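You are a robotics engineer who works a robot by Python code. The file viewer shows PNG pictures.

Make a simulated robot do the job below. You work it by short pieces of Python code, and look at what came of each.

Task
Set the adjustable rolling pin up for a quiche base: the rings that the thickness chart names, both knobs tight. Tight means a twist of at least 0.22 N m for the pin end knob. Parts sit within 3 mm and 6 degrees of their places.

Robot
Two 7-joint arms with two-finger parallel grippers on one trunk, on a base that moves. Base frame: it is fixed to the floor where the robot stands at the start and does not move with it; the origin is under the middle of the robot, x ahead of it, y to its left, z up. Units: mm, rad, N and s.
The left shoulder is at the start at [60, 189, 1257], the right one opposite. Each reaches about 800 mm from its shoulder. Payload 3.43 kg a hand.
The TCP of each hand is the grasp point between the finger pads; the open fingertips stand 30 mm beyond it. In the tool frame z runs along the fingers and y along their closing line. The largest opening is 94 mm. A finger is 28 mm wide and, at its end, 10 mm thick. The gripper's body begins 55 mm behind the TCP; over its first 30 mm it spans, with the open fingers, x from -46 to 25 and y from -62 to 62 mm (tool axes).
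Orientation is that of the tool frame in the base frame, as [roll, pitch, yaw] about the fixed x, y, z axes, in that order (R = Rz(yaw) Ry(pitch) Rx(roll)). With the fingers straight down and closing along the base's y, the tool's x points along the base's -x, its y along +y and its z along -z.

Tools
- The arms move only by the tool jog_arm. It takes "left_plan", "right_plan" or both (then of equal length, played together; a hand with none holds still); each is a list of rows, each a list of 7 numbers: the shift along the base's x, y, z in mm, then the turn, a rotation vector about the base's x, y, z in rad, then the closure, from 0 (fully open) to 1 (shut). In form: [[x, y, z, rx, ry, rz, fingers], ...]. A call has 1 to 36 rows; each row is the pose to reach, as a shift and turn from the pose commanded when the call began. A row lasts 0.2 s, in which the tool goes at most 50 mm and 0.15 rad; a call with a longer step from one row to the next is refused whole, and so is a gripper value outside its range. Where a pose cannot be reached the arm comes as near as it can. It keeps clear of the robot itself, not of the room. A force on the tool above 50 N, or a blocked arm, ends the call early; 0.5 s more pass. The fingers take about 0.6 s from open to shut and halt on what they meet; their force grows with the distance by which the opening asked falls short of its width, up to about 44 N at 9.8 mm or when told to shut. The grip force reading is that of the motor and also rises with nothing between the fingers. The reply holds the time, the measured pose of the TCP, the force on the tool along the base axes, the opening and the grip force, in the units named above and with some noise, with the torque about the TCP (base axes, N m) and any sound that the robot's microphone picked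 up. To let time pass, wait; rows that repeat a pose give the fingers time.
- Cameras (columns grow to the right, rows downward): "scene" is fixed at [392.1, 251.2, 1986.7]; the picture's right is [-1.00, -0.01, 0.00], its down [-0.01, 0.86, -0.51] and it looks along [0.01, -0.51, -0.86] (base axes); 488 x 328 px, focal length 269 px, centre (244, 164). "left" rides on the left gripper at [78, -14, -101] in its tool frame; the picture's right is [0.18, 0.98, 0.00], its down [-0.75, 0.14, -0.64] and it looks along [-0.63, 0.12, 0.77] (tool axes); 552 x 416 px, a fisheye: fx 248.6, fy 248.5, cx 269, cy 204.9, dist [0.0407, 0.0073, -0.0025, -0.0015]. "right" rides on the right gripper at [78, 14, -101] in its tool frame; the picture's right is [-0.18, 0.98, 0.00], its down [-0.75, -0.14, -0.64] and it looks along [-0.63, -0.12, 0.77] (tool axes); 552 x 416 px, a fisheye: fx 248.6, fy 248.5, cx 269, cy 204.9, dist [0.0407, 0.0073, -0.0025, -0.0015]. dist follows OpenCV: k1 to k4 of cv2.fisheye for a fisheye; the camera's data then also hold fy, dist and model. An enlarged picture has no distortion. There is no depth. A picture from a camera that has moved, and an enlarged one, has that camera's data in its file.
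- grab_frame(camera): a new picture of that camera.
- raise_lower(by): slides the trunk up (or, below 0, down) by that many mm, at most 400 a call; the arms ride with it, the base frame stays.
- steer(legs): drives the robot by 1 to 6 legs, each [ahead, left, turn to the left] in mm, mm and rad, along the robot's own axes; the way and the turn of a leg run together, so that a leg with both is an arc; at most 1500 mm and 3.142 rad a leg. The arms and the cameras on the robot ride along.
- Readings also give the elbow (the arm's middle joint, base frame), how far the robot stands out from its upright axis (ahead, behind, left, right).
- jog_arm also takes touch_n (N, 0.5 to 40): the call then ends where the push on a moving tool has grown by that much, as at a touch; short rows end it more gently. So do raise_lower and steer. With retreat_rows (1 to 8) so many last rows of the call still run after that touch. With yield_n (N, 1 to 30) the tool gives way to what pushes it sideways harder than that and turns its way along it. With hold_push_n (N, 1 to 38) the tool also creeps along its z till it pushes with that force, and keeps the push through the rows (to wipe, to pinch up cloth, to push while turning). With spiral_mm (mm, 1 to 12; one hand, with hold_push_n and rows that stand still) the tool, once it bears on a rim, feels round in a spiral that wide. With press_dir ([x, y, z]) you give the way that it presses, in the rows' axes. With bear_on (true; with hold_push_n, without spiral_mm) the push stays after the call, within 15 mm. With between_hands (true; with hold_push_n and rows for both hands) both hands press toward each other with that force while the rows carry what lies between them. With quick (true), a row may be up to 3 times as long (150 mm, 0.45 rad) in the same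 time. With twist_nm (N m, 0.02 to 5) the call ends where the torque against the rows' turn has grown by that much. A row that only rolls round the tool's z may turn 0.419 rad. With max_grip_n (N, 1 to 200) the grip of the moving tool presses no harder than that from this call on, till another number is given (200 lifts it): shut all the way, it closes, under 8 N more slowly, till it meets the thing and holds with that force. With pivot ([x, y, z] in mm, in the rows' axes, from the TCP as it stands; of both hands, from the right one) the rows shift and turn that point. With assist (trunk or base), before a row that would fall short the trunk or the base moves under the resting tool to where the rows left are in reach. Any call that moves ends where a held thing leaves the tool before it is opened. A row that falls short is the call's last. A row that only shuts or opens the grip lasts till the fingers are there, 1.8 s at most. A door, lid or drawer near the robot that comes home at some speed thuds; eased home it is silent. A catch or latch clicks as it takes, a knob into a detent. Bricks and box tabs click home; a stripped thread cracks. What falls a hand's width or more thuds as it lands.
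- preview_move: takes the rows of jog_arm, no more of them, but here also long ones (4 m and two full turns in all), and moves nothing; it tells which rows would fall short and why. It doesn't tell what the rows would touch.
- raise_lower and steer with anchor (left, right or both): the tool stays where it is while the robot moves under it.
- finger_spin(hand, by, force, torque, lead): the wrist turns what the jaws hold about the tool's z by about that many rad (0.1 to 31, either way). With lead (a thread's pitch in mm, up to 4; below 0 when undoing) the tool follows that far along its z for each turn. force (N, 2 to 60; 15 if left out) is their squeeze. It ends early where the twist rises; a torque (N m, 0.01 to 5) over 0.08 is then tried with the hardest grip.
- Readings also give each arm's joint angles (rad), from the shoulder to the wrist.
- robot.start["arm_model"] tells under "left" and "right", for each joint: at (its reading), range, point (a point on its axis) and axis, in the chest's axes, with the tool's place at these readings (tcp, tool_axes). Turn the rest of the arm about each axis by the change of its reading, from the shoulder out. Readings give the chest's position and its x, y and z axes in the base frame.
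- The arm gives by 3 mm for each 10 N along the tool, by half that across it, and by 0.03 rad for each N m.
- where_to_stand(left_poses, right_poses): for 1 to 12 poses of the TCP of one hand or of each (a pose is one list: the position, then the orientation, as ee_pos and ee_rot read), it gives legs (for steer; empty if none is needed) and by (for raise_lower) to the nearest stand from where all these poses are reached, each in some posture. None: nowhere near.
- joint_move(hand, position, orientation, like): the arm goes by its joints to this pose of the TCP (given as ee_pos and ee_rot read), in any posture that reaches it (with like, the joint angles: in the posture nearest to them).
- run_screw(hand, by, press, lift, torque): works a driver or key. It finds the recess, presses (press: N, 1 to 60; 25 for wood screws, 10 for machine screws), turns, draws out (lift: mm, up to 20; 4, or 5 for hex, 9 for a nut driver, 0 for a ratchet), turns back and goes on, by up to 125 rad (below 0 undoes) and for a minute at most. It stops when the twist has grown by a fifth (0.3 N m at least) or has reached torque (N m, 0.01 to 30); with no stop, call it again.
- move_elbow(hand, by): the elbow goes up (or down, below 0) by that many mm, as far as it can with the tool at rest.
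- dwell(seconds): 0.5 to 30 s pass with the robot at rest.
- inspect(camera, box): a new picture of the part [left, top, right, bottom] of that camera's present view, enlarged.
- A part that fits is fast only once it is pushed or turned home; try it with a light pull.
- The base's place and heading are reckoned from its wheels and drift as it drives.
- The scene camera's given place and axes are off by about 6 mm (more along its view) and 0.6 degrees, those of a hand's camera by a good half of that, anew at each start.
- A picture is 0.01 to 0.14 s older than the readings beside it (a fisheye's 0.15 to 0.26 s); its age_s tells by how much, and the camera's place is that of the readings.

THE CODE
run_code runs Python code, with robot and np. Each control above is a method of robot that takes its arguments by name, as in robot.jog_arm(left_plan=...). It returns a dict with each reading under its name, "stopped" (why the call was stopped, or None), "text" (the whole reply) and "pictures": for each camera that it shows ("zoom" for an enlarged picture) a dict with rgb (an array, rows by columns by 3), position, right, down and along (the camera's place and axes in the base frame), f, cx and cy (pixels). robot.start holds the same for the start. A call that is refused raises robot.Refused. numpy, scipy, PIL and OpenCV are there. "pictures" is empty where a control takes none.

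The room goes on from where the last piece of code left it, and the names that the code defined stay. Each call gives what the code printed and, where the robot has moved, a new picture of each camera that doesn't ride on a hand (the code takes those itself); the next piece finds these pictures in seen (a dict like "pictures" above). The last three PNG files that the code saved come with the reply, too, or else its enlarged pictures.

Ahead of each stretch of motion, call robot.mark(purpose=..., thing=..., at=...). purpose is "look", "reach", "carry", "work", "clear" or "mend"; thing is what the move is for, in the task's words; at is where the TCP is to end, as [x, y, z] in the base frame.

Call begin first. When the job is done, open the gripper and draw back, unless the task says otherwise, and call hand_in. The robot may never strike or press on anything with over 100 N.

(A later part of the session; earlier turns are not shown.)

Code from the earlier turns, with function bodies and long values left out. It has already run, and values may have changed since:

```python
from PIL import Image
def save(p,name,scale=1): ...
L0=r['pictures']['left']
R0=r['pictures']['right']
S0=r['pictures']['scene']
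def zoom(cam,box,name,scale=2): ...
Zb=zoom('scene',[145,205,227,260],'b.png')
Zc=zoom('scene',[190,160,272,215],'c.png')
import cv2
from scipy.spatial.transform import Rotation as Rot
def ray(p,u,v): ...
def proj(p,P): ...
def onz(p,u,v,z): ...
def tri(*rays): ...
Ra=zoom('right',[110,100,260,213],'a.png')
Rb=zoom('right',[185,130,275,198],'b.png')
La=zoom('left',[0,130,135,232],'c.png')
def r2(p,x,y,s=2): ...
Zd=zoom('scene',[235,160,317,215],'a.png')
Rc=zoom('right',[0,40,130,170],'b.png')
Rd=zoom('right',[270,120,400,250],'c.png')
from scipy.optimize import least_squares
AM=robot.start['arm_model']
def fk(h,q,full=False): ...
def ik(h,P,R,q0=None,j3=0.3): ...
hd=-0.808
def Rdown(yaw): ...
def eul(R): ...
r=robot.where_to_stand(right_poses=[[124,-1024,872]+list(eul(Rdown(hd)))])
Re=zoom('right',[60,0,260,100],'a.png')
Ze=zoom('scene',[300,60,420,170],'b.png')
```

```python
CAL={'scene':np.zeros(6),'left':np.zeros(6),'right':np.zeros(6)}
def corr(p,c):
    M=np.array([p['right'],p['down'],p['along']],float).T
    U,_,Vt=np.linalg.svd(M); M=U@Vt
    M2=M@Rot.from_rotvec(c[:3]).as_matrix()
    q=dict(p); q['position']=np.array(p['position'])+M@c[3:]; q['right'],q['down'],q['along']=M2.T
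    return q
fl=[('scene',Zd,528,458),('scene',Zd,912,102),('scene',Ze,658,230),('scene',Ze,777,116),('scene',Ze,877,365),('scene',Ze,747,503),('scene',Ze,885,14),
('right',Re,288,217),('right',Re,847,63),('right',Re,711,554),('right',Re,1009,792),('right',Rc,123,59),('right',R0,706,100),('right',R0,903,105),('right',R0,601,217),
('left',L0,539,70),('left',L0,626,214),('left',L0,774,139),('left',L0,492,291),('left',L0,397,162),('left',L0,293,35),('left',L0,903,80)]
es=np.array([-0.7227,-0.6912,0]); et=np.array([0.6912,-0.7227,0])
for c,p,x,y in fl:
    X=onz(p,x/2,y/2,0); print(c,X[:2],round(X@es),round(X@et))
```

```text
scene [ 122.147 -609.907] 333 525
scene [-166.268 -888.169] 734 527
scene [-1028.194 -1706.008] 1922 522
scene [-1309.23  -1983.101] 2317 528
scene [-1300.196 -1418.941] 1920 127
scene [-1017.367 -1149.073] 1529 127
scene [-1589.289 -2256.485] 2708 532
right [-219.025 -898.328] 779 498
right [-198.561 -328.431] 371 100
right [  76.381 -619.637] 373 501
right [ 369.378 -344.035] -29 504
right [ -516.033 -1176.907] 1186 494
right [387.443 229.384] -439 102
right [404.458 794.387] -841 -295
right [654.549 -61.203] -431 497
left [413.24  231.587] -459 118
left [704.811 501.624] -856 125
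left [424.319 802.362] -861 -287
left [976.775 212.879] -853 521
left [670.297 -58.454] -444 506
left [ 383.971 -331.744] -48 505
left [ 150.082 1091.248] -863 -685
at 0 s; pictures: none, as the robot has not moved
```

```python
FL=[]
for c,p,x,y in fl:
    X=onz(p,x/2,y/2,0); FL.append((c,p,x/2,y/2,round((X@es-360)/400),round((X@et-510)/400)))
OBS=[]
def ob(n,c,p,x,y,s=2): OBS.append((n,c,p,x/s,y/s))
for n,a,b in [('blue',(Zc,728,91),(Ra,244,423)),('star',(Zc,291,288),(Ra,815,894)),('spacer',(Zc,479,44),(Ra,378,767)),('studR',(Zc,588,305),(Rb,229,515)),('crR',(Zc,563,504),(Rb,748,347))]:
    ob(n,'scene',*a); ob(n,'right',*b)
for n,a,b in [('studL',(Zb,385,384),(La,776,679)),('crL',(Zb,588,404),(La,783,459)),('knobA',(Zb,248,148),(La,634,733)),('star2',(Zb,423,-1),(La,414,579))]:
    ob(n,'scene',*a); ob(n,'left',*b)
ob('crL','right',Rd,588,773)
def ang(p,u,v,X):
    o,d=ray(p,u,v); w=X-o; w=w/np.linalg.norm(w); return np.cross(d,w)
names=sorted({o[0] for o in OBS}); cams=['scene','left','right']
X0=[tri(*[ray(p,u,v) for m,c,p,u,v in OBS if m==n])[0] for n in names]
def res(x):
    cal={c:x[6*i:6*i+6] for i,c in enumerate(cams)}; g=x[18:22]; P=x[22:].reshape(-1,3); out=[]
    for c in cams:
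        k=1 if c=='scene' else .55
        out+=list(cal[c][:3]/(0.0105*k))+list(cal[c][3:]/(np.array([6,6,10])*k))
    e1=np.array([np.cos(g[2]),np.sin(g[2]),0]); e2=np.array([-e1[1],e1[0],0])
    for c,p,u,v,i,j in FL:
        X=e1*(g[0]+i*g[3])+e2*(g[1]+j*g[3]); out+=list(ang(corr(p,cal[c]),u,v,X)/max(0.0006,0.6/p['f']))
    for n,c,p,u,v in OBS: out+=list(ang(corr(p,cal[c]),u,v,P[names.index(n)])/(0.0007 if c=='scene' else 0.002))
    out+=list(ang(corr(Zd,cal['scene']),327/2,556/2,np.array([312.8,-156+54,1108]))/0.002)
    return np.array(out)
s=least_squares(res,np.r_[np.zeros(18),360,510,np.arctan2(es[1],es[0]),400,np.ravel(X0)],x_scale='jac')
print(np.sum(s.fun**2),len(s.fun)-len(s.x)); 
for i,c in enumerate(cams): CAL[c]=s.x[6*i:6*i+6]; print(c,np.degrees(CAL[c][:3]),CAL[c][3:])
print(s.x[18:22])
for n,P in zip(names,s.x[22:].reshape(-1,3)): print(n,P)
```

```text
54.89029245189889 95
scene [0.148 0.831 0.367] [ 6.381 -1.487  0.577]
left [ 0.272  0.065 -0.241] [-1.183  0.133 -7.14 ]
right [-0.375 -0.027  0.178] [ 1.724 -0.811  2.461]
[359.37  507.659  -2.388 402.31 ]
blue [ 341.908 -392.066  877.056]
crL [579.27  -51.622 878.939]
crR [ 405.578 -213.221  880.024]
knobA [ 702.565 -134.238  903.515]
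spacer [ 442.035 -411.858  878.931]
star [ 511.427 -302.631  878.664]
star2 [ 651.791 -196.842  887.585]
studL [639.017 -45.015 925.758]
studR [ 396.561 -274.463  921.026]
at 0 s; pictures: none, as the robot has not moved
```

```python
ZT=870
def C(p,c): return corr(p,CAL[c])
Sc=C(S0,'scene')
O=onz(Sc,481/3,841/3,ZT); O[2]=0
E=onz(Sc,1234/3,181/3,ZT); E[2]=0
es=(E-O)/np.linalg.norm(E-O); et=np.array([-es[1],es[0],0]); hd=np.arctan2(et[1],et[0]); print(O,es,et,hd)
def st(P): P=np.array(P,float); return np.array([(P-O)@es,(P-O)@et,P[2]])
def W(s,t,z=0): return O+s*es+t*et+np.array([0,0,z])
for n,(x,y,dz) in dict(cornerBL=(284,566,0),cornerFR=(1234,181,0),ringA=(490,752,8),knobA=(499,655,15),ringB=(873,240,8),knobB=(905,325,20),chartFL=(722,428,0),chartFR=(886,303,0),chartBL=(648,366,0),blue=(753,503,8),thermo=(1000,241,0),dockFL=(433,655,0),dockFR=(654,481,0),sign3FL=(951,207,0)).items():
    P=onz(Sc,x/3,y/3,ZT+dz); print(n,P,st(P))
for z in (1050,1100,1150): print(z,st(onz(Sc,844/3,145/3,z)),st(onz(Sc,297/3,500/3,z)))
print(st([639,-45,925]),st([396.6,-274.5,921]),st([0,0,0]))
zb=C(Zb,'scene')
print('ring dia',np.linalg.norm(onz(zb,138/2,560/2,878)-onz(zb,296/2,536/2,878)),'hole',np.linalg.norm(onz(zb,191/2,550/2,878)-onz(zb,243/2,542/2,878)))
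print('knob',np.linalg.norm(onz(zb,198/2,158/2,900)-onz(zb,298/2,140/2,900)),'pin',np.linalg.norm(onz(zb,396/2,291/2,923)-onz(zb,478/2,394/2,923)))
```

```text
[696.019 104.822   0.   ] [-0.73  -0.684  0.   ] [ 0.684 -0.73   0.   ] -0.8180623275456942
cornerBL [1055.752 -280.775  870.   ] [  1.067 527.343 870.   ]
cornerFR [ -680.698 -1184.771   870.   ] [1886.372    0.     870.   ]
ringA [699.352  -4.3   878.   ] [ 72.168  81.918 878.   ]
knobA [ 705.264 -136.586  885.   ] [158.288 182.505 885.   ]
ringB [  99.216 -989.6    878.   ] [1183.747  390.737  878.   ]
knobB [  63.833 -757.045  890.   ] [1050.588  196.825  890.   ]
chartFL [ 392.996 -541.434  870.   ] [662.957 264.495 870.   ]
chartFR [  87.7   -829.854  870.   ] [1082.944  266.278  870.   ]
chartBL [ 525.059 -674.664  870.   ] [657.655 452.012 870.   ]
blue [ 342.768 -390.894  878.   ] [596.7   120.289 878.   ]
thermo [-155.064 -998.492  870.   ] [1375.405  223.392  870.   ]
dockFL [ 803.841 -141.461  870.   ] [ 89.678 253.454 870.   ]
dockFR [ 502.445 -435.703  870.   ] [510.797 262.152 870.   ]
sign3FL [  -71.275 -1096.862   870.   ] [1381.504  352.465  870.   ]
1050 [1165.856  481.896 1050.   ] [  80.373  469.07  1050.   ]
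1100 [1110.446  439.224 1100.   ] [  82.889  427.083 1100.   ]
1150 [1055.036  396.553 1150.   ] [  85.405  385.096 1150.   ]
[144.038  70.363 925.   ] [477.841  72.144 921.   ] [ 579.631 -399.323    0.   ]
ring dia 52.48207716759856 hole 17.277958056237058
knob 34.7790921366387 pin 46.754441432621405
at 0 s; pictures: none, as the robot has not moved
```

```python
def unit(v): v=np.array(v,float); return v/np.linalg.norm(v)
def Rzx(z,x):
    z=unit(z); x=np.array(x,float); x=unit(x-z*(x@z)); return np.column_stack([x,np.cross(z,x),z])
def trial(c,el,az,zhx,H):
    el,az=np.radians([el,az]); a=np.array([-np.sin(az)*np.cos(el),np.cos(az)*np.cos(el),np.sin(el)])
    d=np.array([0,0,-1.]); d=unit(d-a*(a@d)); f=np.cross(d,a); zh=np.cos(np.radians(zhx))*d+np.sin(np.radians(zhx))*f
    c=np.array(c,float)-[0,0,H]
    qh,e=ik('right',c,Rzx(zh,a),q0=[0,.3,.3,2,-1,.6,0]); qh2,e2=ik('right',c,Rzx(zh,a),q0=[0,.3,.3,2,1,.6,0])
    if e2<e: qh,e=qh2,e2
    print(' a',a,'zh',zh); print('  R',qh,round(e,1))
    for D in (180,300):
        best=min([ik('left',c+a*D,Rzx(-a,[-1,0,0]),q0=[0,.3,.3,2,s,.6,0]) for s in (-1,1)],key=lambda r:r[1]); print('  L',best[0],round(best[1],1))
for c,el,az,zhx,H in [([480,-70,1090],45,30,25,1357),([480,-70,1090],45,30,25,1257),([500,-70,1060],35,35,20,1300),([500,-70,1090],45,45,20,1357),([520,-70,1090],50,40,25,1400),([520,-50,1080],40,35,20,1357)]:
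    print(c,el,az,zhx,H); trial(c,el,az,zhx,H)
```

```text
[480, -70, 1090] 45 30 25 1357
 a [-0.354  0.612  0.707] zh [ 0.046  0.766 -0.641]
  R [0.092 0.958 0.3   1.547 1.272 0.932 0.026] 0.0
  L [-0.08   0.35   0.3    2.211 -1.258 -0.659  1.568] 0.0
  L [ 0.206 -0.011  0.3    2.299  1.302  0.771 -1.156] 0.0
[480, -70, 1090] 45 30 25 1257
 a [-0.354  0.612  0.707] zh [ 0.046  0.766 -0.641]
  R [ 0.087  0.935 -0.213  1.952  1.191  0.96   0.176] 2.9
  L [-0.079  0.044  0.3    2.136  1.369  0.637 -0.937] 0.0
  L [ 0.206 -0.246  0.3    2.106  0.964  0.957 -0.645] 0.0
[500, -70, 1060] 35 35 20 1300
 a [-0.47   0.671  0.574] zh [-0.029  0.638 -0.77 ]
  R [0.026 0.869 0.3   1.443 0.978 0.875 0.264] 0.0
  L [-0.001  0.407  0.3    2.309 -1.04  -0.891  1.323] 0.0
  L [ 0.375  0.069  0.3    2.448  1.568  0.921 -1.55 ] 0.0
[500, -70, 1090] 45 45 20 1357
 a [-0.5    0.5    0.707] zh [-0.228  0.712 -0.664]
  R [ 0.033  1.247 -0.215  1.627  0.952  0.96   0.176] 26.1
  L [-0.259  0.309  0.3    2.323 -0.669 -0.61   1.141] 0.0
  L [-0.032 -0.169  0.3    2.507 -1.35  -0.519  1.687] 0.0
[520, -70, 1090] 50 40 25 1400
 a [-0.413  0.492  0.766] zh [-0.123  0.803 -0.583]
  R [ 0.064  1.397 -0.215  1.528  1.131  0.96   0.123] 29.1
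  L [-0.224  0.453  0.3    2.113 -0.941 -0.502  1.351] 0.0
  L [-0.039  0.043  0.3    2.297  1.59   0.497 -1.294] 0.0
[520, -50, 1080] 40 35 20 1357
 a [-0.439  0.628  0.643] zh [-0.066  0.691 -0.72 ]
  R [0.005 1.081 0.237 1.266 1.003 0.96  0.312] 0.0
  L [ 0.011  0.48   0.3    2.18   2.025  0.78  -1.779] 0.0
  L [ 0.316  0.141  0.3    2.327  1.533  0.823 -1.496] 0.0
at 0 s; pictures: none, as the robot has not moved
```

```python
def frames(el,az,zhx):
    el,az=np.radians([el,az]); a=np.array([-np.sin(az)*np.cos(el),np.cos(az)*np.cos(el),np.sin(el)])
    d=np.array([0,0,-1.]); d=unit(d-a*(a@d)); f=np.cross(d,a); return a,np.cos(np.radians(zhx))*d+np.sin(np.radians(zhx))*f
def trial(c,el,az,zhx,H):
    a,zh=frames(el,az,zhx); c=np.array(c,float)-[0,0,H]
    qh,e=ik('right',c,Rzx(zh,a),q0=[0,.6,.3,1.8,1.3,.7,0])
    print(' a',a,'zh',zh); print('  R',qh,round(e,1))
    for D in (190,290):
        best=ik('left',c+a*D,Rzx(-a,[-1,0,0]),q0=[0,.3,.3,2,1.3,.7,-1.2]); print('  L',best[0],round(best[1],1))
for c,el,az,zhx,H in [([490,-70,1090],45,30,45,1357),([490,-70,1090],45,30,45,1257),([490,-90,1090],45,30,45,1300),([500,-90,1090],50,30,55,1357),([500,-90,1100],55,25,55,1357),([500,-110,1090],45,25,40,1300),([470,-100,1090],45,25,45,1330)]:
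    print(c,el,az,zhx,H); trial(c,el,az,zhx,H)
for H in (1257,1300,1330,1357):
    for x in (560,580,600):
        print(H,x,*ik('left',np.array([x,189,902-H]),Rdown(0),j3=0.1))
```

```text
[490, -70, 1090] 45 30 45 1357
 a [-0.354  0.612  0.707] zh [ 0.362  0.787 -0.5  ]
  R [ 0.115  0.417  1.505  0.73   1.574  0.96  -0.04 ] 1.2
  L [-0.057  0.335  0.3    2.185  1.81   0.655 -1.508] 0.0
  L [ 0.172  0.041  0.3    2.262  1.343  0.75  -1.173] 0.0
[490, -70, 1090] 45 30 45 1257
 a [-0.354  0.612  0.707] zh [ 0.362  0.787 -0.5  ]
  R [ 0.115  0.248  1.084  1.32   1.574  0.96  -0.04 ] 1.2
  L [-0.057  0.042  0.3    2.103  1.311  0.659 -0.886] 0.0
  L [ 0.172 -0.196  0.3    2.083  0.988  0.919 -0.653] 0.0
[490, -90, 1090] 45 30 45 1300
 a [-0.354  0.612  0.707] zh [ 0.362  0.787 -0.5  ]
  R [ 0.161  0.353  1.139  1.218  1.572  0.96  -0.11 ] 5.4
  L [-0.125  0.16   0.3    2.147  1.583  0.599 -1.153] 0.0
  L [ 0.096 -0.119  0.3    2.184  1.15   0.782 -0.823] 0.0
[500, -90, 1090] 50 30 55 1357
 a [-0.321  0.557  0.766] zh [ 0.49   0.79  -0.369]
  R [ 0.144  0.383  1.658  0.607  1.739  0.96  -0.071] 17.8
  L [-0.184  0.312  0.3    2.066  1.633  0.512 -1.218] 0.0
  L [-0.01   0.016  0.3    2.141  1.174  0.644 -0.847] 0.0
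[500, -90, 1100] 55 25 55 1357
 a [-0.242  0.52   0.819] zh [ 0.544  0.772 -0.329]
  R [ 0.135  0.329  1.658  0.688  1.838  0.96  -0.038] 20.6
  L [-0.208  0.301  0.3    1.906  1.144  0.528 -0.708] 0.0
  L [-0.066  0.047  0.3    1.928  0.845  0.738 -0.469] 0.0
[500, -110, 1090] 45 25 40 1300
 a [-0.299  0.641  0.707] zh [ 0.354  0.763 -0.542]
  R [ 0.206  0.777  0.345  1.742  1.612  0.96  -0.238] 0.0
  L [-0.139  0.234  0.3    2.016  1.444  0.641 -0.989] 0.0
  L [ 0.064 -0.015  0.3    2.051  1.103  0.83  -0.742] 0.0
[470, -100, 1090] 45 25 45 1330
 a [-0.299  0.641  0.707] zh [ 0.43   0.752 -0.5  ]
  R [ 0.197  0.163  1.654  0.833  1.577  0.96  -0.038] 0.7
  L [-0.12   0.254  0.3    2.163  1.65   0.647 -1.267] 0.0
  L [ 0.108 -0.024  0.3    2.208  1.21   0.798 -0.945] 0.0
1257 560 [ 0.001  1.264  0.1    1.146  0.     0.633 -0.001] 3.2035173787671673e-12
1257 580 [ 0.001  1.323  0.1    0.993  0.     0.727 -0.001] 1.448337121629042e-13
1257 600 [ 0.001  1.399  0.1    0.804  0.     0.839 -0.001] 6.476813144903535e-13
1300 560 [ 0.001  1.39   0.1    1.037  0.     0.616 -0.001] 1.6535763870004417e-12
1300 580 [ 0.001  1.455  0.1    0.866  0.     0.722 -0.001] 8.896993559064994e-12
1300 600 [ 0.001  1.549  0.1    0.636  0.     0.858 -0.001] 2.4011273643381244e-13
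1330 560 [ 0.001  1.487  0.1    0.937  0.     0.62  -0.001] 3.385573559539625e-13
1330 580 [ 0.001  1.562  0.1    0.741  0.     0.74  -0.001] 5.6092371605029275e-12
1330 600 [ 0.001  1.697  0.1    0.419  0.     0.927 -0.001] 1.9339714298746575e-13
1357 560 [ 0.001  1.584  0.1    0.821  0.     0.638 -0.001] 5.7738680879179286e-12
1357 580 [ 0.001  1.68   0.1    0.579  0.     0.785 -0.001] 4.3906211566620773e-13
1357 600 [ 0.001  1.973 -0.214  0.416  0.     0.96  -0.001] 2.4226194847461753
at 0 s; pictures: none, as the robot has not moved
```

```python
for c,el,az,zhx,H in [([490,-60,1080],40,35,35,1320),([490,-40,1080],40,40,40,1320),([490,-60,1080],35,38,33,1320),([500,-30,1080],40,45,42,1320),([500,-20,1085],45,45,45,1320),([510,-30,1080],40,45,45,1300),([510,-30,1080],40,45,45,1257)]:
    print(c,el,az,zhx,H); trial(c,el,az,zhx,H)
```

```text
[490, -60, 1080] 40 35 35 1320
 a [-0.439  0.628  0.643] zh [ 0.168  0.76  -0.628]
  R [ 0.067  0.865  0.3    1.658  1.459  0.886 -0.187] 0.0
  L [-0.002  0.276  0.3    2.32   1.979  0.751 -1.697] 0.0
  L [ 0.282 -0.034  0.3    2.406  1.472  0.816 -1.362] 0.0
[490, -40, 1080] 40 40 40 1320
 a [-0.492  0.587  0.643] zh [ 0.176  0.79  -0.587]
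  R [ 0.033  0.886  0.3    1.658  1.534  0.921 -0.282] 0.0
  L [ 0.014  0.246  0.3    2.4    2.102  0.76  -1.844] 0.0
  L [ 0.319 -0.098  0.3    2.494  1.541  0.792 -1.467] 0.0
[490, -60, 1080] 35 38 33 1320
 a [-0.504  0.646  0.574] zh [ 0.133  0.714 -0.687]
  R [ 0.043  0.84   0.3    1.642  1.369  0.824 -0.165] 0.0
  L [ 0.028  0.357  0.3    2.418  2.165  0.921 -1.923] 0.0
  L [ 0.372  0.046  0.3    2.541  1.675  0.909 -1.68 ] 0.0
[500, -30, 1080] 40 45 42 1320
 a [-0.542  0.542  0.643] zh [ 0.135  0.811 -0.569]
  R [ 0.017  0.922  0.3    1.566  1.468  0.957 -0.24 ] 0.0
  L [-0.02   0.233  0.3    2.436  2.255  0.755 -1.966] 0.0
  L [ 0.279 -0.144  0.3    2.554  1.672  0.738 -1.566] 0.0
[500, -20, 1085] 45 45 45 1320
 a [-0.5    0.5    0.707] zh [ 0.146  0.854 -0.5  ]
  R [-0.006  1.137 -0.147  1.854  1.568  0.96  -0.269] 12.3
  L [-0.045  0.138  0.3    2.359  2.056  0.57  -1.748] 0.0
  L [ 0.198 -0.232  0.3    2.434  1.388  0.642 -1.204] 0.0
[510, -30, 1080] 40 45 45 1300
 a [-0.542  0.542  0.643] zh [ 0.179  0.821 -0.542]
  R [ 0.019  1.12  -0.181  1.864  1.538  0.96  -0.292] 2.0
  L [-0.019  0.166  0.3    2.391  2.15   0.688 -1.828] 0.0
  L [ 0.264 -0.197  0.3    2.49   1.554  0.727 -1.391] 0.0
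[510, -30, 1080] 40 45 45 1257
 a [-0.542  0.542  0.643] zh [ 0.179  0.821 -0.542]
  R [ 0.017  1.012 -0.204  1.921  1.49   0.96  -0.203] 2.8
  L [-0.019  0.006  0.3    2.354  1.915  0.6   -1.534] 0.0
  L [ 0.264 -0.314  0.266  2.424  1.318  0.756 -1.071] 0.0
at 0 s; pictures: none, as the robot has not moved
```

```python
for c,el,az,zhx,H in [([490,-60,1090],36,30,18,1317),([490,-70,1090],37,30,18,1317)]:
    print(c,el,az,zhx,H); trial(c,el,az,zhx,H)
LAST=robot.start
def leg(target,heading):
    x,y,h=LAST['robot x, y, heading']; D=Rot.from_euler('z',-h).as_matrix()[:2,:2]@(np.array(target[:2])-[x,y]); f=heading-h
    V=np.eye(2) if abs(f)<1e-6 else np.array([[np.sin(f)/f,-(1-np.cos(f))/f],[(1-np.cos(f))/f,np.sin(f)/f]])
    return [float(v) for v in np.r_[np.linalg.solve(V,D),f]]
S1=W(360,-330); lg=leg(S1,hd); print(S1,lg)
Rh=Rot.from_euler('z',hd).as_matrix()
robot.mark(purpose='reach',thing='rolling pin',at=[float(v) for v in S1+Rh@np.array([313,-156,1197])])
LAST=robot.steer(legs=[lg]); print(LAST['text'])
L1=robot.grab_frame(camera='left')['pictures']['left']; save(L1,'a.png',2)
R1=robot.grab_frame(camera='right')['pictures']['right']; save(R1,'b.png',2)
S1p=robot.grab_frame(camera='scene')['pictures']['scene']; save(S1p,'c.png',3)
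```

```text
[490, -60, 1090] 36 30 18 1317
 a [-0.405  0.701  0.588] zh [-0.012  0.639 -0.769]
  R [0.004 0.808 0.3   1.527 1.026 0.843 0.307] 0.0
  L [ 0.104  0.331  0.3    2.262  1.802  0.862 -1.596] 0.0
  L [ 0.402  0.089  0.289  2.323  1.371  0.96  -1.353] 0.0
[490, -70, 1090] 37 30 18 1317
 a [-0.399  0.692  0.602] zh [-0.019  0.65  -0.76 ]
  R [0.032 0.817 0.3   1.517 1.013 0.871 0.3  ] 0.0
  L [ 0.054  0.313  0.3    2.257  1.826  0.827 -1.572] 0.0
  L [ 0.344  0.052  0.3    2.321  1.387  0.926 -1.313] 0.0
[207.683  99.554   0.   ] [155.50750329167462, 176.4147739603826, -0.8160623275456942]
clock: 2.9
left_ee_pos: [700.7, -76.4, 1078.6]
left_ee_rot: [-3.141, -0.003, 2.322]
left_force: [0.0, -0.6, 0.3]
left_torque: [0.01, 0.0, 0.0]
left_opening: 94.0
left_grip_force: 0.1
left_joint angles: [0.122, 0.489, 0.325, 1.686, 0.0, 0.644, -0.122]
left_elbow: [553.5, 47.0, 1483.0]
right_ee_pos: [310.5, -237.3, 1135.8]
right_ee_rot: [-3.14, -0.003, 2.322]
right_force: [-0.8, -0.4, 0.1]
right_torque: [0.0, 0.0, 0.02]
right_opening: 94.1
right_grip_force: 0.1
right_joint angles: [-0.126, 0.014, 0.297, 2.285, 0.0, 0.548, 0.127]
right_elbow: [177.8, -127.4, 1557.5]
trunk travel left (down, up): [-829.0, 161.0]
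robot x, y, heading: [209.1, 97.9, -0.816]
stands out: [509.0, 246.0, 300.0, 263.0]
chest position: [211.4, 96.9, 1256.0]
chest axes: [[0.6836, -0.7298, -0.0017], [0.7298, 0.6836, -0.0003], [0.0014, -0.001, 1.0]]
at 3 s; pictures: scene, a.png, b.png, c.png
```

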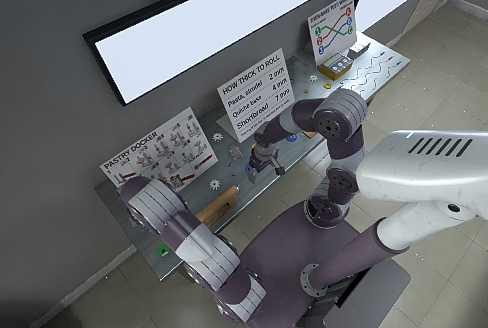

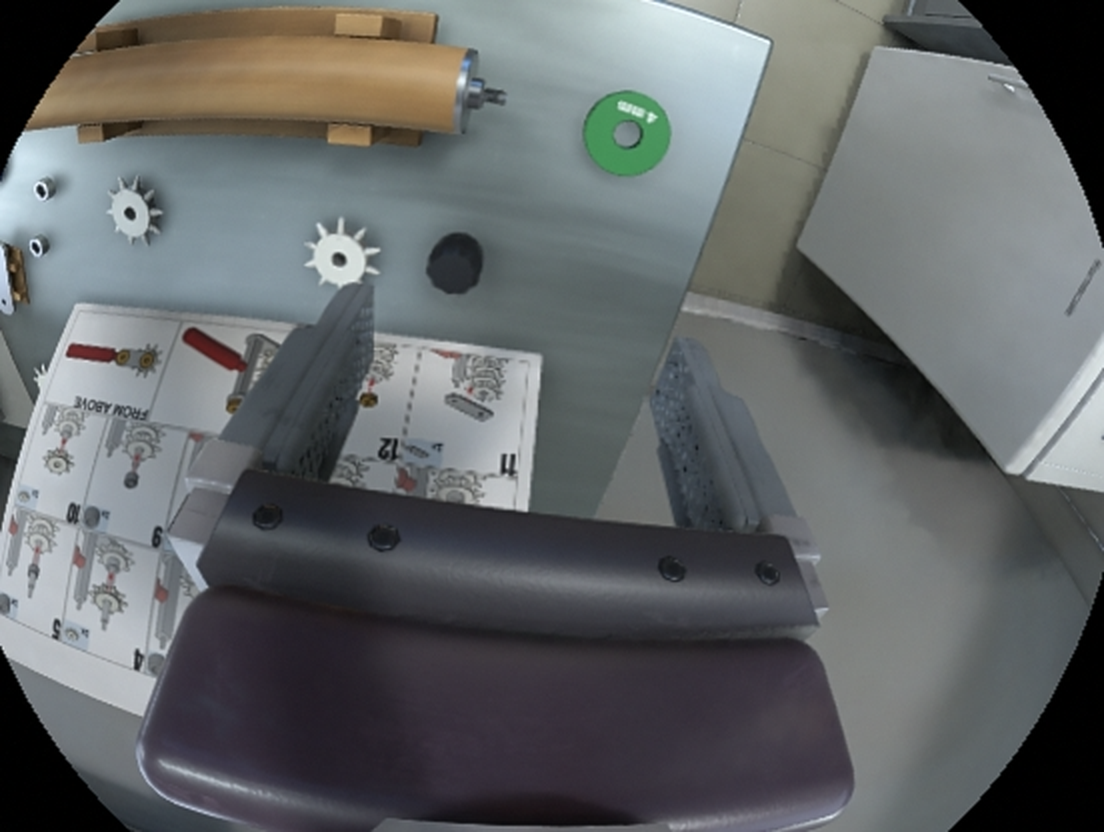

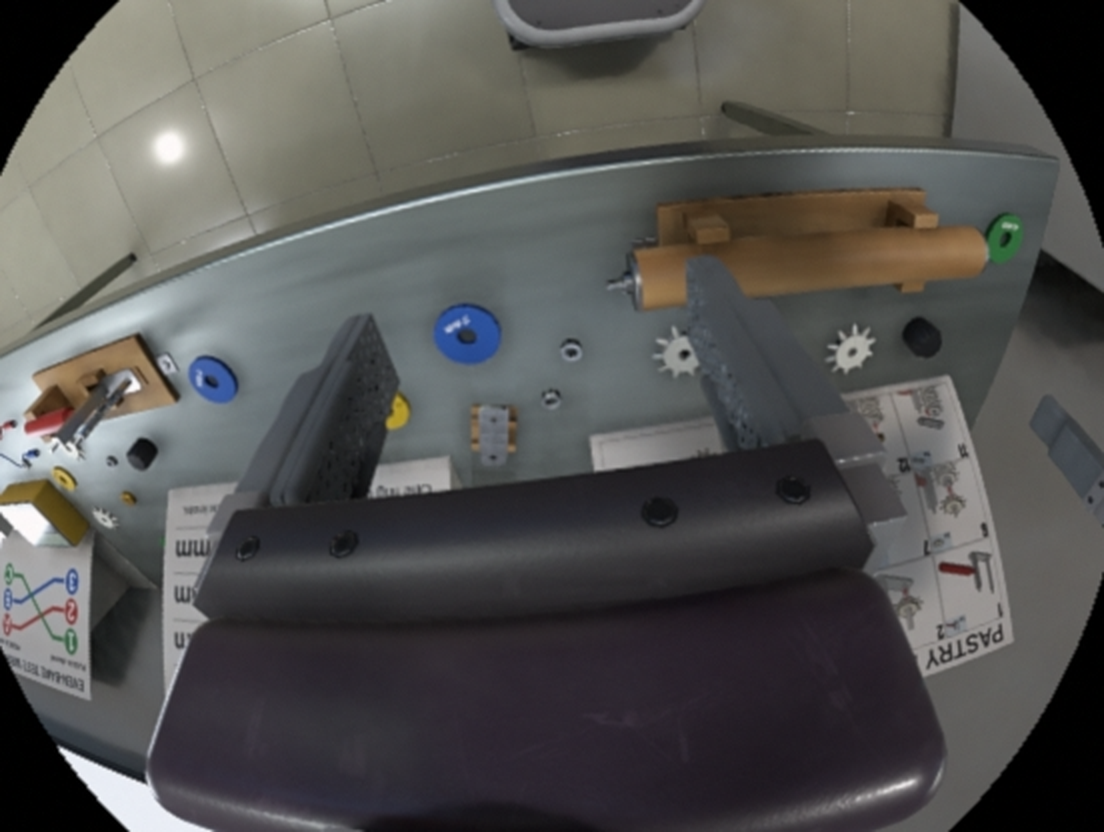

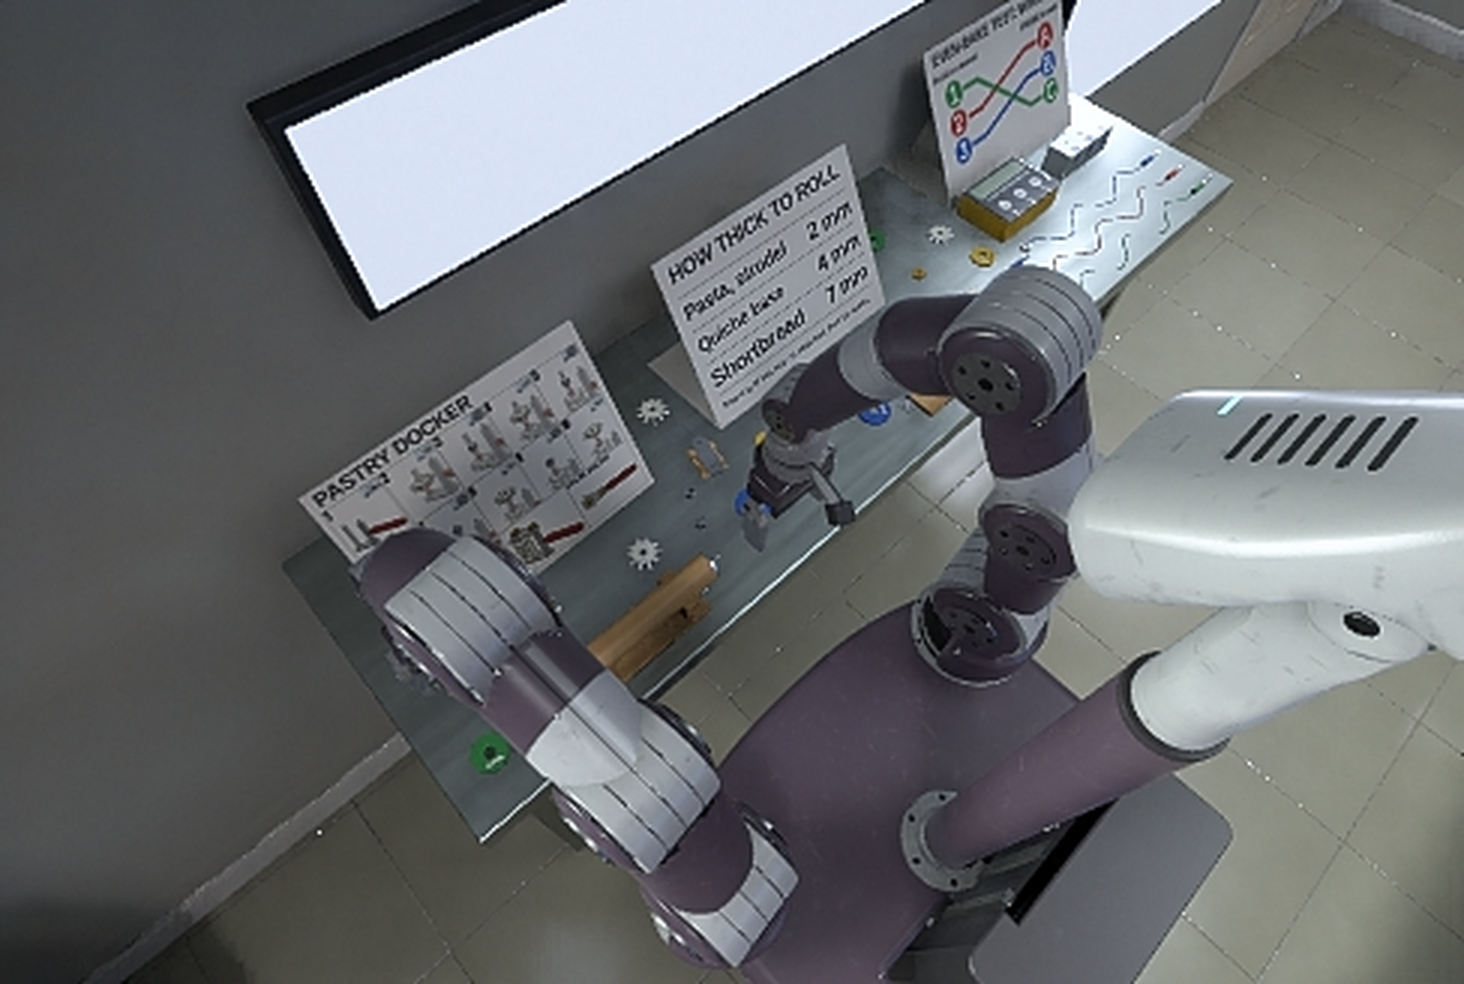

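```python
def look(cam,P,half):
    p=robot.grab_frame(camera=cam)['pictures'][cam]; pc=C(p,cam); P=np.array(P,float)
    u,v=proj(pc,P)[0]; d=np.linalg.norm(P-pc['position']); w=max(half/d*p['f']*1.25,12)
    Hh,Ww=p['rgb'].shape[:2]
    box=[max(0,u-w),max(0,v-w),min(Ww,u+w),min(Hh,v+w)]
    z=robot.inspect(camera=cam,box=[int(round(b)) for b in box])['pictures']['zoom']; z['cam']=cam; z['stand']=STAND; return z
def rect(z,P,half,e1=None,e2=None,N=360):
    e1=es if e1 is None else e1; e2=-et if e2 is None else e2
    g=(np.arange(N)+.5-N/2)*2*half/N; A,B=np.meshgrid(g,g)
    uv=proj(C(z,z['cam']),np.array(P)+A.reshape(-1,1)*e1+B.reshape(-1,1)*e2).reshape(N,N,2).astype(np.float32)
    return cv2.remap(z['rgb'].astype(np.uint8),uv[...,0]-.5,uv[...,1]-.5,cv2.INTER_CUBIC),uv
def montage(ims,name,cols=4,labels=None,gam=1):
    N=ims[0].shape[0]; rows=(len(ims)+cols-1)//cols; M=np.zeros((rows*N,cols*N,3),np.uint8)
    for i,im in enumerate(ims):
        im=(255*(im/255.)**gam).astype(np.uint8).copy()
        if labels: cv2.putText(im,labels[i],(4,16),0,.5,(255,255,0),1)
        M[i//cols*N:(i//cols+1)*N,i%cols*N:(i%cols+1)*N]=im
    Image.fromarray(M).save(name)
STAND=1
PT={n:P for n,P in zip(names,s.x[22:].reshape(-1,3))}; PT['ringA']=np.array([699.4,-4.3,878])
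V1=[]
for cam,ns in (('left',['ringA','knobA','star2','star','studL','crL']),('right',['ringA','star2','blue','studR','crR','crL'])):
    for n in ns:
        z=look(cam,PT[n],30); im,uv=rect(z,PT[n],30); V1.append((n,z,im,uv))
montage([v[2] for v in V1],'a.png',labels=[v[1]['cam']+' '+v[0] for v in V1],gam=.7)
```

```text
at 3 s; pictures: a.png
```

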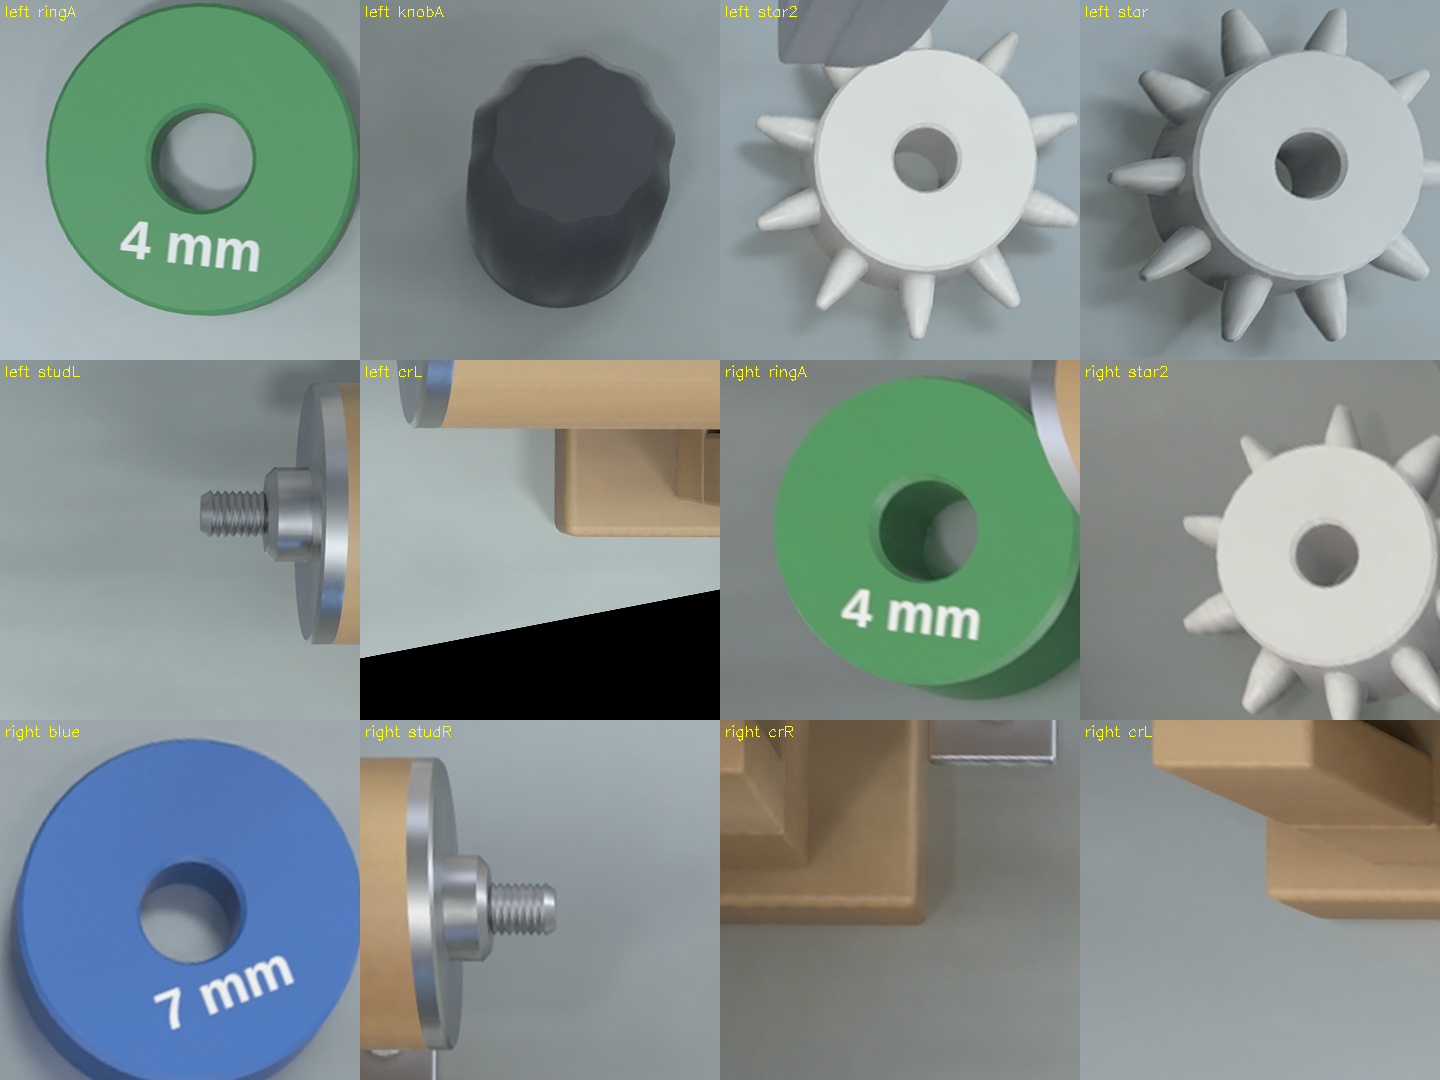

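```python
OB=[(n,c,p,u,v,0) for n,c,p,u,v in OBS if not n.startswith('cr')]
def addm(V,pts,cols=4,N=360):
    for (x,y) in pts:
        i=int(y//N)*cols+int(x//N); n,z,im,uv=V[i]
        q=[float(cv2.getRectSubPix(uv[...,k].copy(),(1,1),(x%N-.5,y%N-.5))[0,0]) for k in (0,1)]
        OB.append((n,z['cam'],z,q[0],q[1],z['stand']))
addm(V1,[(202,158),(576,138),(927,158),(1312,162),(202,513),(924,528),(1325,552),(191,909),(554,909)])
FL2=[f+(0,) for f in FL]
def addfl(c,p,pts,stand):
    for x,y in pts:
        X=onz(C(p,c),x/2,y/2,0); i,j=(X@es-359)/402,(X@et-508)/402; print('tile',round(i,2),round(j,2)); FL2.append((c,p,x/2,y/2,round(i),round(j),stand))
addfl('right',R1,[(193,79),(329,19),(244,216),(376,173),(531,140),(848,112),(97,136)],1)
addfl('left',L1,[(737,20)],1); FL2.pop()
robot.mark(purpose='reach',thing='rolling pin',at=[310.5,-237.3,1196])
LAST=robot.raise_lower(by=60); print(LAST['text'])
V2=[]
for cam,ns in (('left',['ringA','knobA','star2','star','studL','studR']),('right',['ringA','star2','blue','studR','knobA','spacer'])):
    for n in ns:
        P=PT[n]+4*es+3*et; z=look(cam,P,30); im,uv=rect(z,P,30); V2.append((n,z,im,uv))
montage([v[2] for v in V2],'a.png',labels=[v[1]['cam']+' '+v[0] for v in V2],gam=.7)
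```

```text
tile 1.01 -1.03
tile 0.01 -1.01
tile 1.04 -0.03
tile 0.02 -0.02
tile -0.96 0.01
tile -3.0 0.01
tile 1.99 -1.04
tile -3.0 -0.64
clock: 4.2
left_ee_pos: [701.3, -76.3, 1138.4]
left_ee_rot: [-3.141, -0.003, 2.322]
left_force: [-1.5, 0.2, -0.1]
left_torque: [0.0, 0.02, -0.01]
left_opening: 94.0
left_grip_force: 0.0
left_joint angles: [0.122, 0.487, 0.332, 1.679, 0.0, 0.644, -0.122]
left_elbow: [553.1, 48.5, 1537.9]
right_ee_pos: [311.2, -237.9, 1196.3]
right_ee_rot: [-3.14, -0.003, 2.322]
right_force: [0.7, -0.3, 0.7]
right_torque: [0.01, -0.01, 0.01]
right_opening: 94.1
right_grip_force: 0.1
right_joint angles: [-0.127, 0.017, 0.29, 2.292, 0.0, 0.545, 0.127]
right_elbow: [179.6, -125.2, 1613.2]
trunk travel left (down, up): [-889.0, 101.0]
robot x, y, heading: [209.0, 97.9, -0.816]
stands out: [510.0, 245.0, 300.0, 263.0]
chest position: [212.6, 96.8, 1316.1]
chest axes: [[0.6837, -0.7298, -0.0019], [0.7298, 0.6837, -0.0003], [0.0015, -0.0012, 1.0]]
at 4 s; pictures: scene, a.png
```

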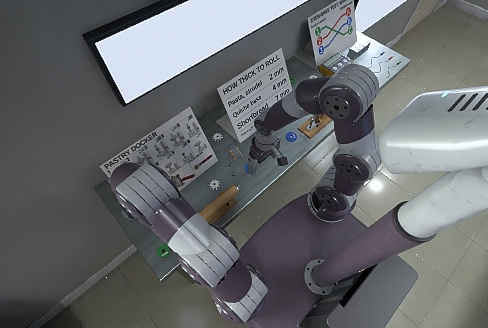

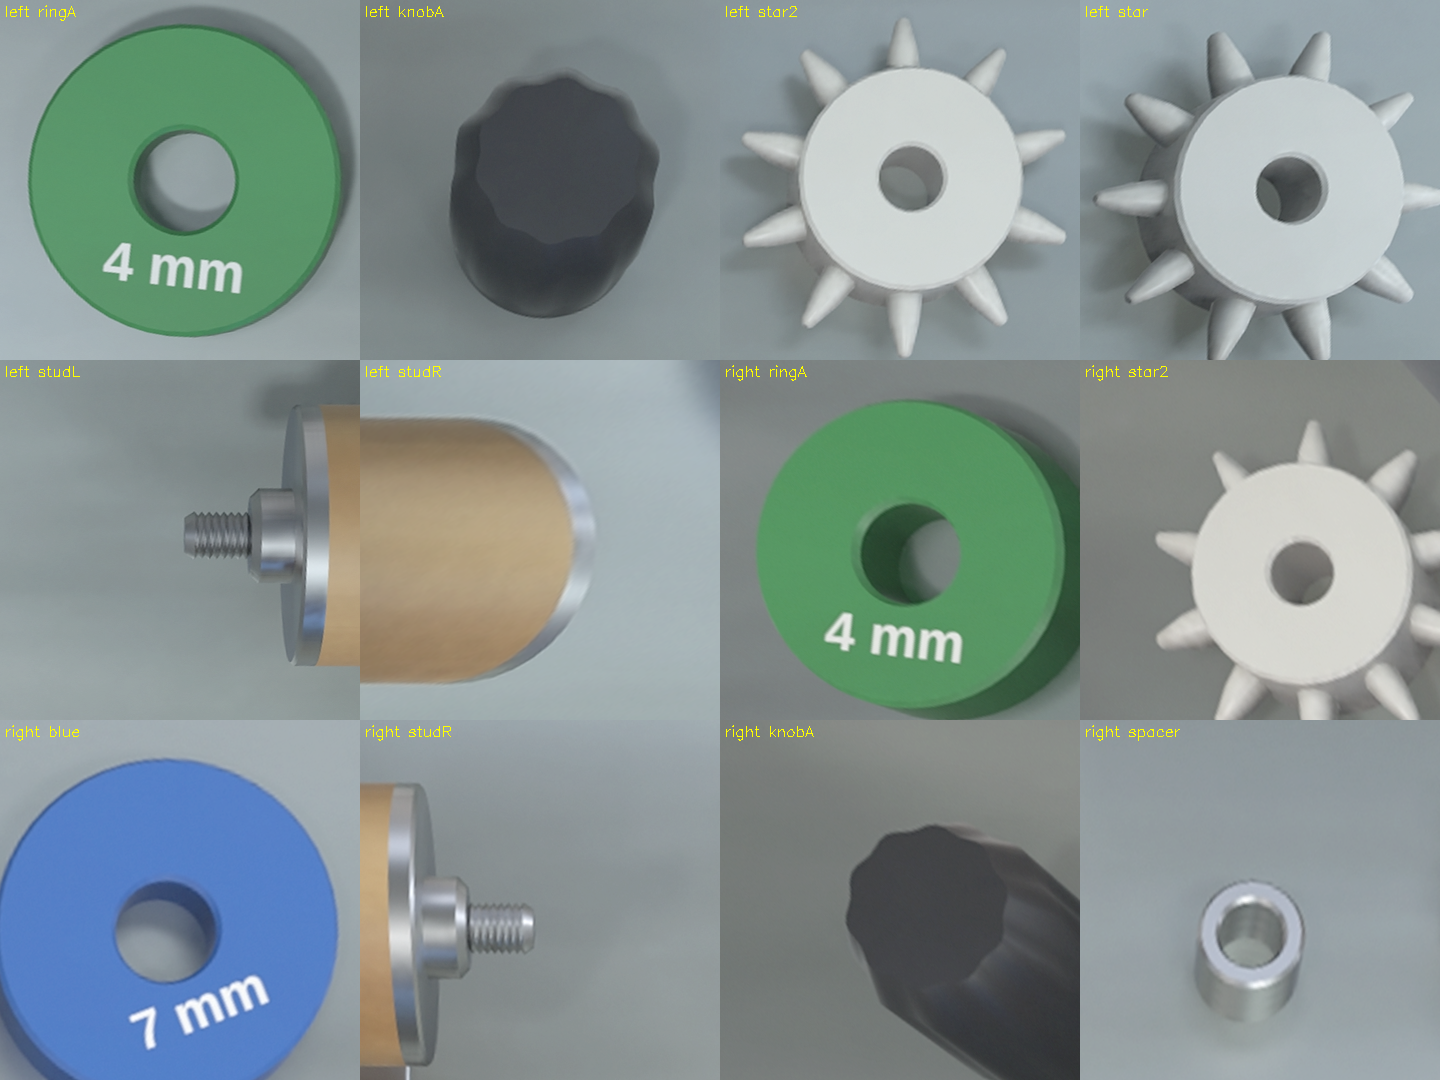

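```python
addm(V2,[(184,180),(558,161),(912,176),(1292,187),(186,535),(906,552),(1300,572),(166,928),(532,928),(927,905),(1253,931)])
FIX=[]   # (cam,pic,u,v,X known,sigma mm)
DR={}
def shiftp(p,d,ref):
    Rz=Rot.from_euler('z',d[2]).as_matrix(); q=dict(p)
    q['position']=ref+Rz@(np.array(p['position'])-ref)+[d[0],d[1],0]
    for k in ('right','down','along'): q[k]=Rz@np.array(p[k])
    return q
REF={0:np.zeros(3),1:np.array([209,98,0.])}
def bundle(cur,show=True):
    cnt={}
    for o in OB: cnt[o[0]]=cnt.get(o[0],0)+1
    nm=sorted(n for n in cnt if cnt[n]>1); sts=[k for k in REF if k!=cur]; ns=len(sts)
    def res(x):
        cal={c:x[6*i:6*i+6] for i,c in enumerate(cams)}; g=x[18:22]; dr={k:x[22+3*i:25+3*i] for i,k in enumerate(sts)}; P=x[22+3*ns:].reshape(-1,3); out=[]
        def cp(p,c,k):
            q=corr(p,cal[c]); return q if (c=='scene' or k==cur) else shiftp(q,dr[k],REF[k])
        for c in cams:
            k=1 if c=='scene' else .55
            out+=list(cal[c][:3]/(0.0105*k))+list(cal[c][3:]/(np.array([6,6,10])*k))
        for k in sts: out+=list(dr[k]/[8,8,.01])
        e1=np.array([np.cos(g[2]),np.sin(g[2]),0]); e2=np.array([-e1[1],e1[0],0])
        for c,p,u,v,i,j,k in FL2:
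            X=e1*(g[0]+i*g[3])+e2*(g[1]+j*g[3]); out+=list(ang(cp(p,c,k),u,v,X)/max(0.0008,0.7/p['f']))
        for c,p,u,v,X,sg in FIX:
            out+=list(ang(corr(p,cal[c]),u,v,X)*np.linalg.norm(X-p['position'])/sg)
        for n,c,p,u,v,k in OB:
            if n in nm: out+=list(ang(cp(p,c,k),u,v,P[nm.index(n)])/(0.0007 if c=='scene' else 0.0012))
        return np.array(out)
    x0=np.r_[np.ravel([CAL[c] for c in cams]),359,508,-2.388,401,np.zeros(3*ns),np.ravel([PT[n] for n in nm])]
    s=least_squares(res,x0,x_scale='jac',loss='soft_l1',f_scale=2,max_nfev=30)
    sd=np.sqrt(np.diag(np.linalg.inv(s.jac.T@s.jac)))
    print('chi2',np.sum(s.fun**2),len(s.fun)*2//3-len(s.x),'grid',s.x[18:22],'drift',s.x[22:22+3*ns])
    for i,c in enumerate(cams): CAL[c]=s.x[6*i:6*i+6]; print(c,np.degrees(CAL[c][:3]),CAL[c][3:],'sd',np.degrees(sd[6*i:6*i+3]),sd[6*i+3:6*i+6])
    for n,P,d in zip(nm,s.x[22+3*ns:].reshape(-1,3),sd[22+3*ns:].reshape(-1,3)):
        PT[n]=P
        if show: print(n,P,st(P),d)
bundle(1)
def pose(h,r=None):
    r=LAST if r is None else r
    return np.array(r[h+'_ee_pos'],float),Rot.from_euler('xyz',r[h+'_ee_rot']).as_matrix()
VF=[]
for h in ('left','right'):
    p,R=pose(h)
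    for sg in (-1,1):
        P=p+R@np.array([0,47*sg,20]); z=look(h,P,28); im,uv=rect(z,P,25,R[:,0],R[:,2],N=500)
        cv2.rectangle(im,(110,0),(390,350),(255,0,0),1); VF.append((h+str(sg),z,im,uv))
montage([v[2] for v in VF],'a.png',cols=2,labels=[v[0] for v in VF],gam=.7)
```

```text
chi2 107.10193964912295 91 grid [357.4   505.476  -2.397 403.132] drift [ 1.04   0.451 -0.009]
scene [0.14  1.187 0.785] [ 1.327 -2.897  3.67 ] sd [0.113 0.158 0.217] [3.492 3.14  5.701]
left [ 0.067  0.187 -0.112] [-0.33  -2.279 -7.653] sd [0.133 0.176 0.182] [2.542 2.449 3.986]
right [-0.18   0.129  0.196] [2.288 2.207 2.893] sd [0.114 0.159 0.183] [2.477 2.428 3.827]
blue [ 340.148 -388.469  884.711] [596.954 116.728 884.711] [3.021 3.893 5.121]
knobA [ 702.865 -141.505  901.302] [163.401 184.455 901.302] [3.041 2.912 3.61 ]
ringA [698.41   -7.803 880.56 ] [ 75.249  83.83  880.56 ] [3.025 2.929 3.584]
spacer [ 438.744 -409.762  884.361] [539.554 199.672 884.361] [3.151 3.556 4.384]
star [ 508.946 -303.569  882.559] [415.721 170.163 882.559] [2.881 2.989 3.646]
star2 [ 650.918 -202.898  883.067] [243.285 193.748 883.067] [2.976 2.897 3.558]
studL [638.974 -49.041 923.908] [146.818  73.294 923.908] [2.933 2.819 3.678]
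studR [ 394.649 -274.215  925.858] [479.07   70.602 925.858] [2.857 2.971 4.093]
at 4 s; pictures: a.png
```

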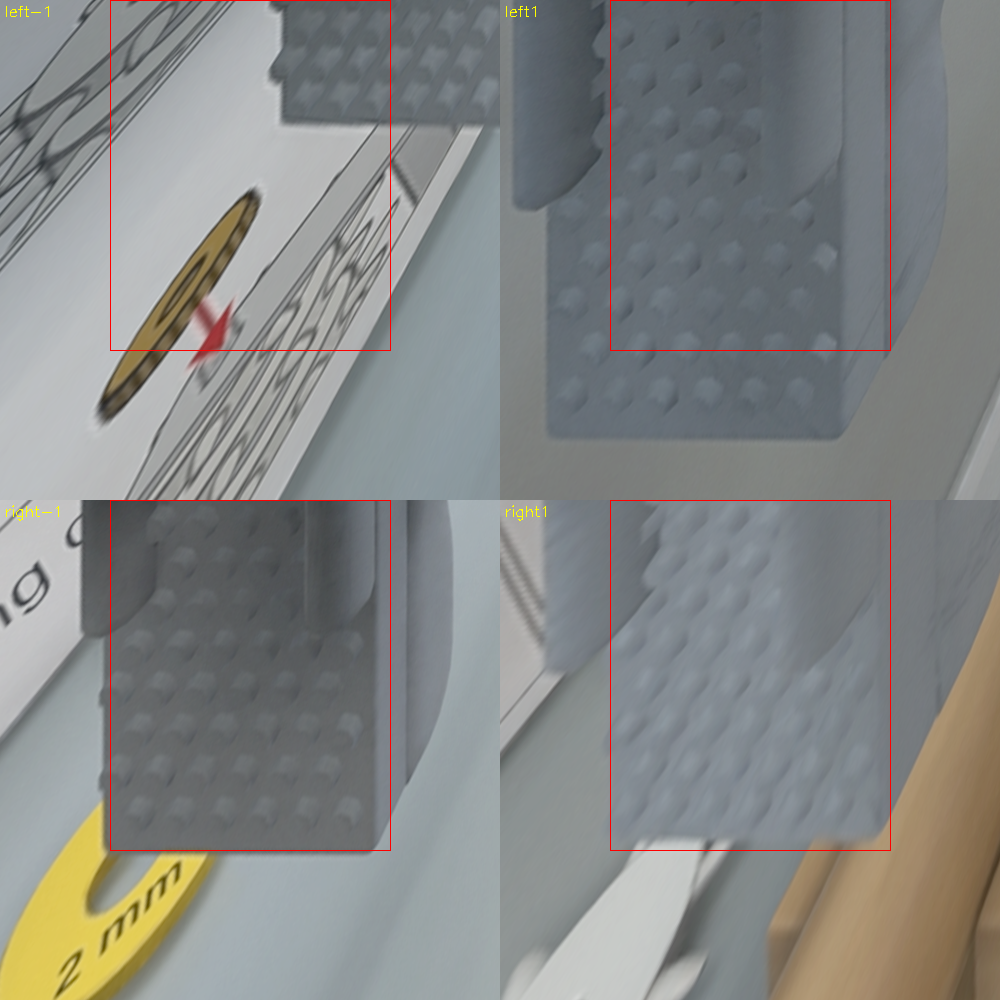

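```python
FPOSE={h:pose(h) for h in ('left','right')}
def addf(items):
    for i,sx,x,y in items:
        n,z,im,uv=VF[i]; h=z['cam']; sg=(-1,1)[i%2]; p,R=FPOSE[h]
        q=[float(cv2.getRectSubPix(uv[...,k].copy(),(1,1),(x%500-.5,y%500-.5))[0,0]) for k in (0,1)]
        FIX.append((h,z,q[0],q[1],p+R@np.array([13.8*sx,47.4*sg,30]),0.3))
addf([(0,-1,281,124),(1,-1,547,438),(1,1,843,438),(2,-1,104,853),(2,1,378,853),(3,-1,610,838),(3,1,884,838)])
bundle(1,False)
for i,(n,z,im,uv) in enumerate(VF):
    p,R=FPOSE[z['cam']]; P=p+R@np.array([0,47.4*(-1,1)[i%2],20]); im,uv=rect(z,P,25,R[:,0],R[:,2],N=500)
    cv2.rectangle(im,(112,0),(388,350),(255,0,0),1); VF[i]=(n,z,im,uv)
montage([v[2] for v in VF],'a.png',cols=2,labels=[v[0] for v in VF],gam=.7)
```

```text
chi2 120.68319625292105 105 grid [356.45  505.038  -2.396 403.328] drift [ 0.485  1.217 -0.008]
scene [0.115 1.047 0.763] [ 3.    -3.219 -6.398] sd [0.109 0.118 0.121] [2.666 2.423 3.124]
left [ 0.11   0.042 -0.233] [ 4.926 -1.538 -5.071] sd [0.13  0.103 0.081] [0.378 0.414 0.616]
right [-0.263  0.185  0.202] [1.807 1.51  1.599] sd [0.105 0.079 0.078] [0.28  0.325 0.453]
at 4 s; pictures: a.png
```

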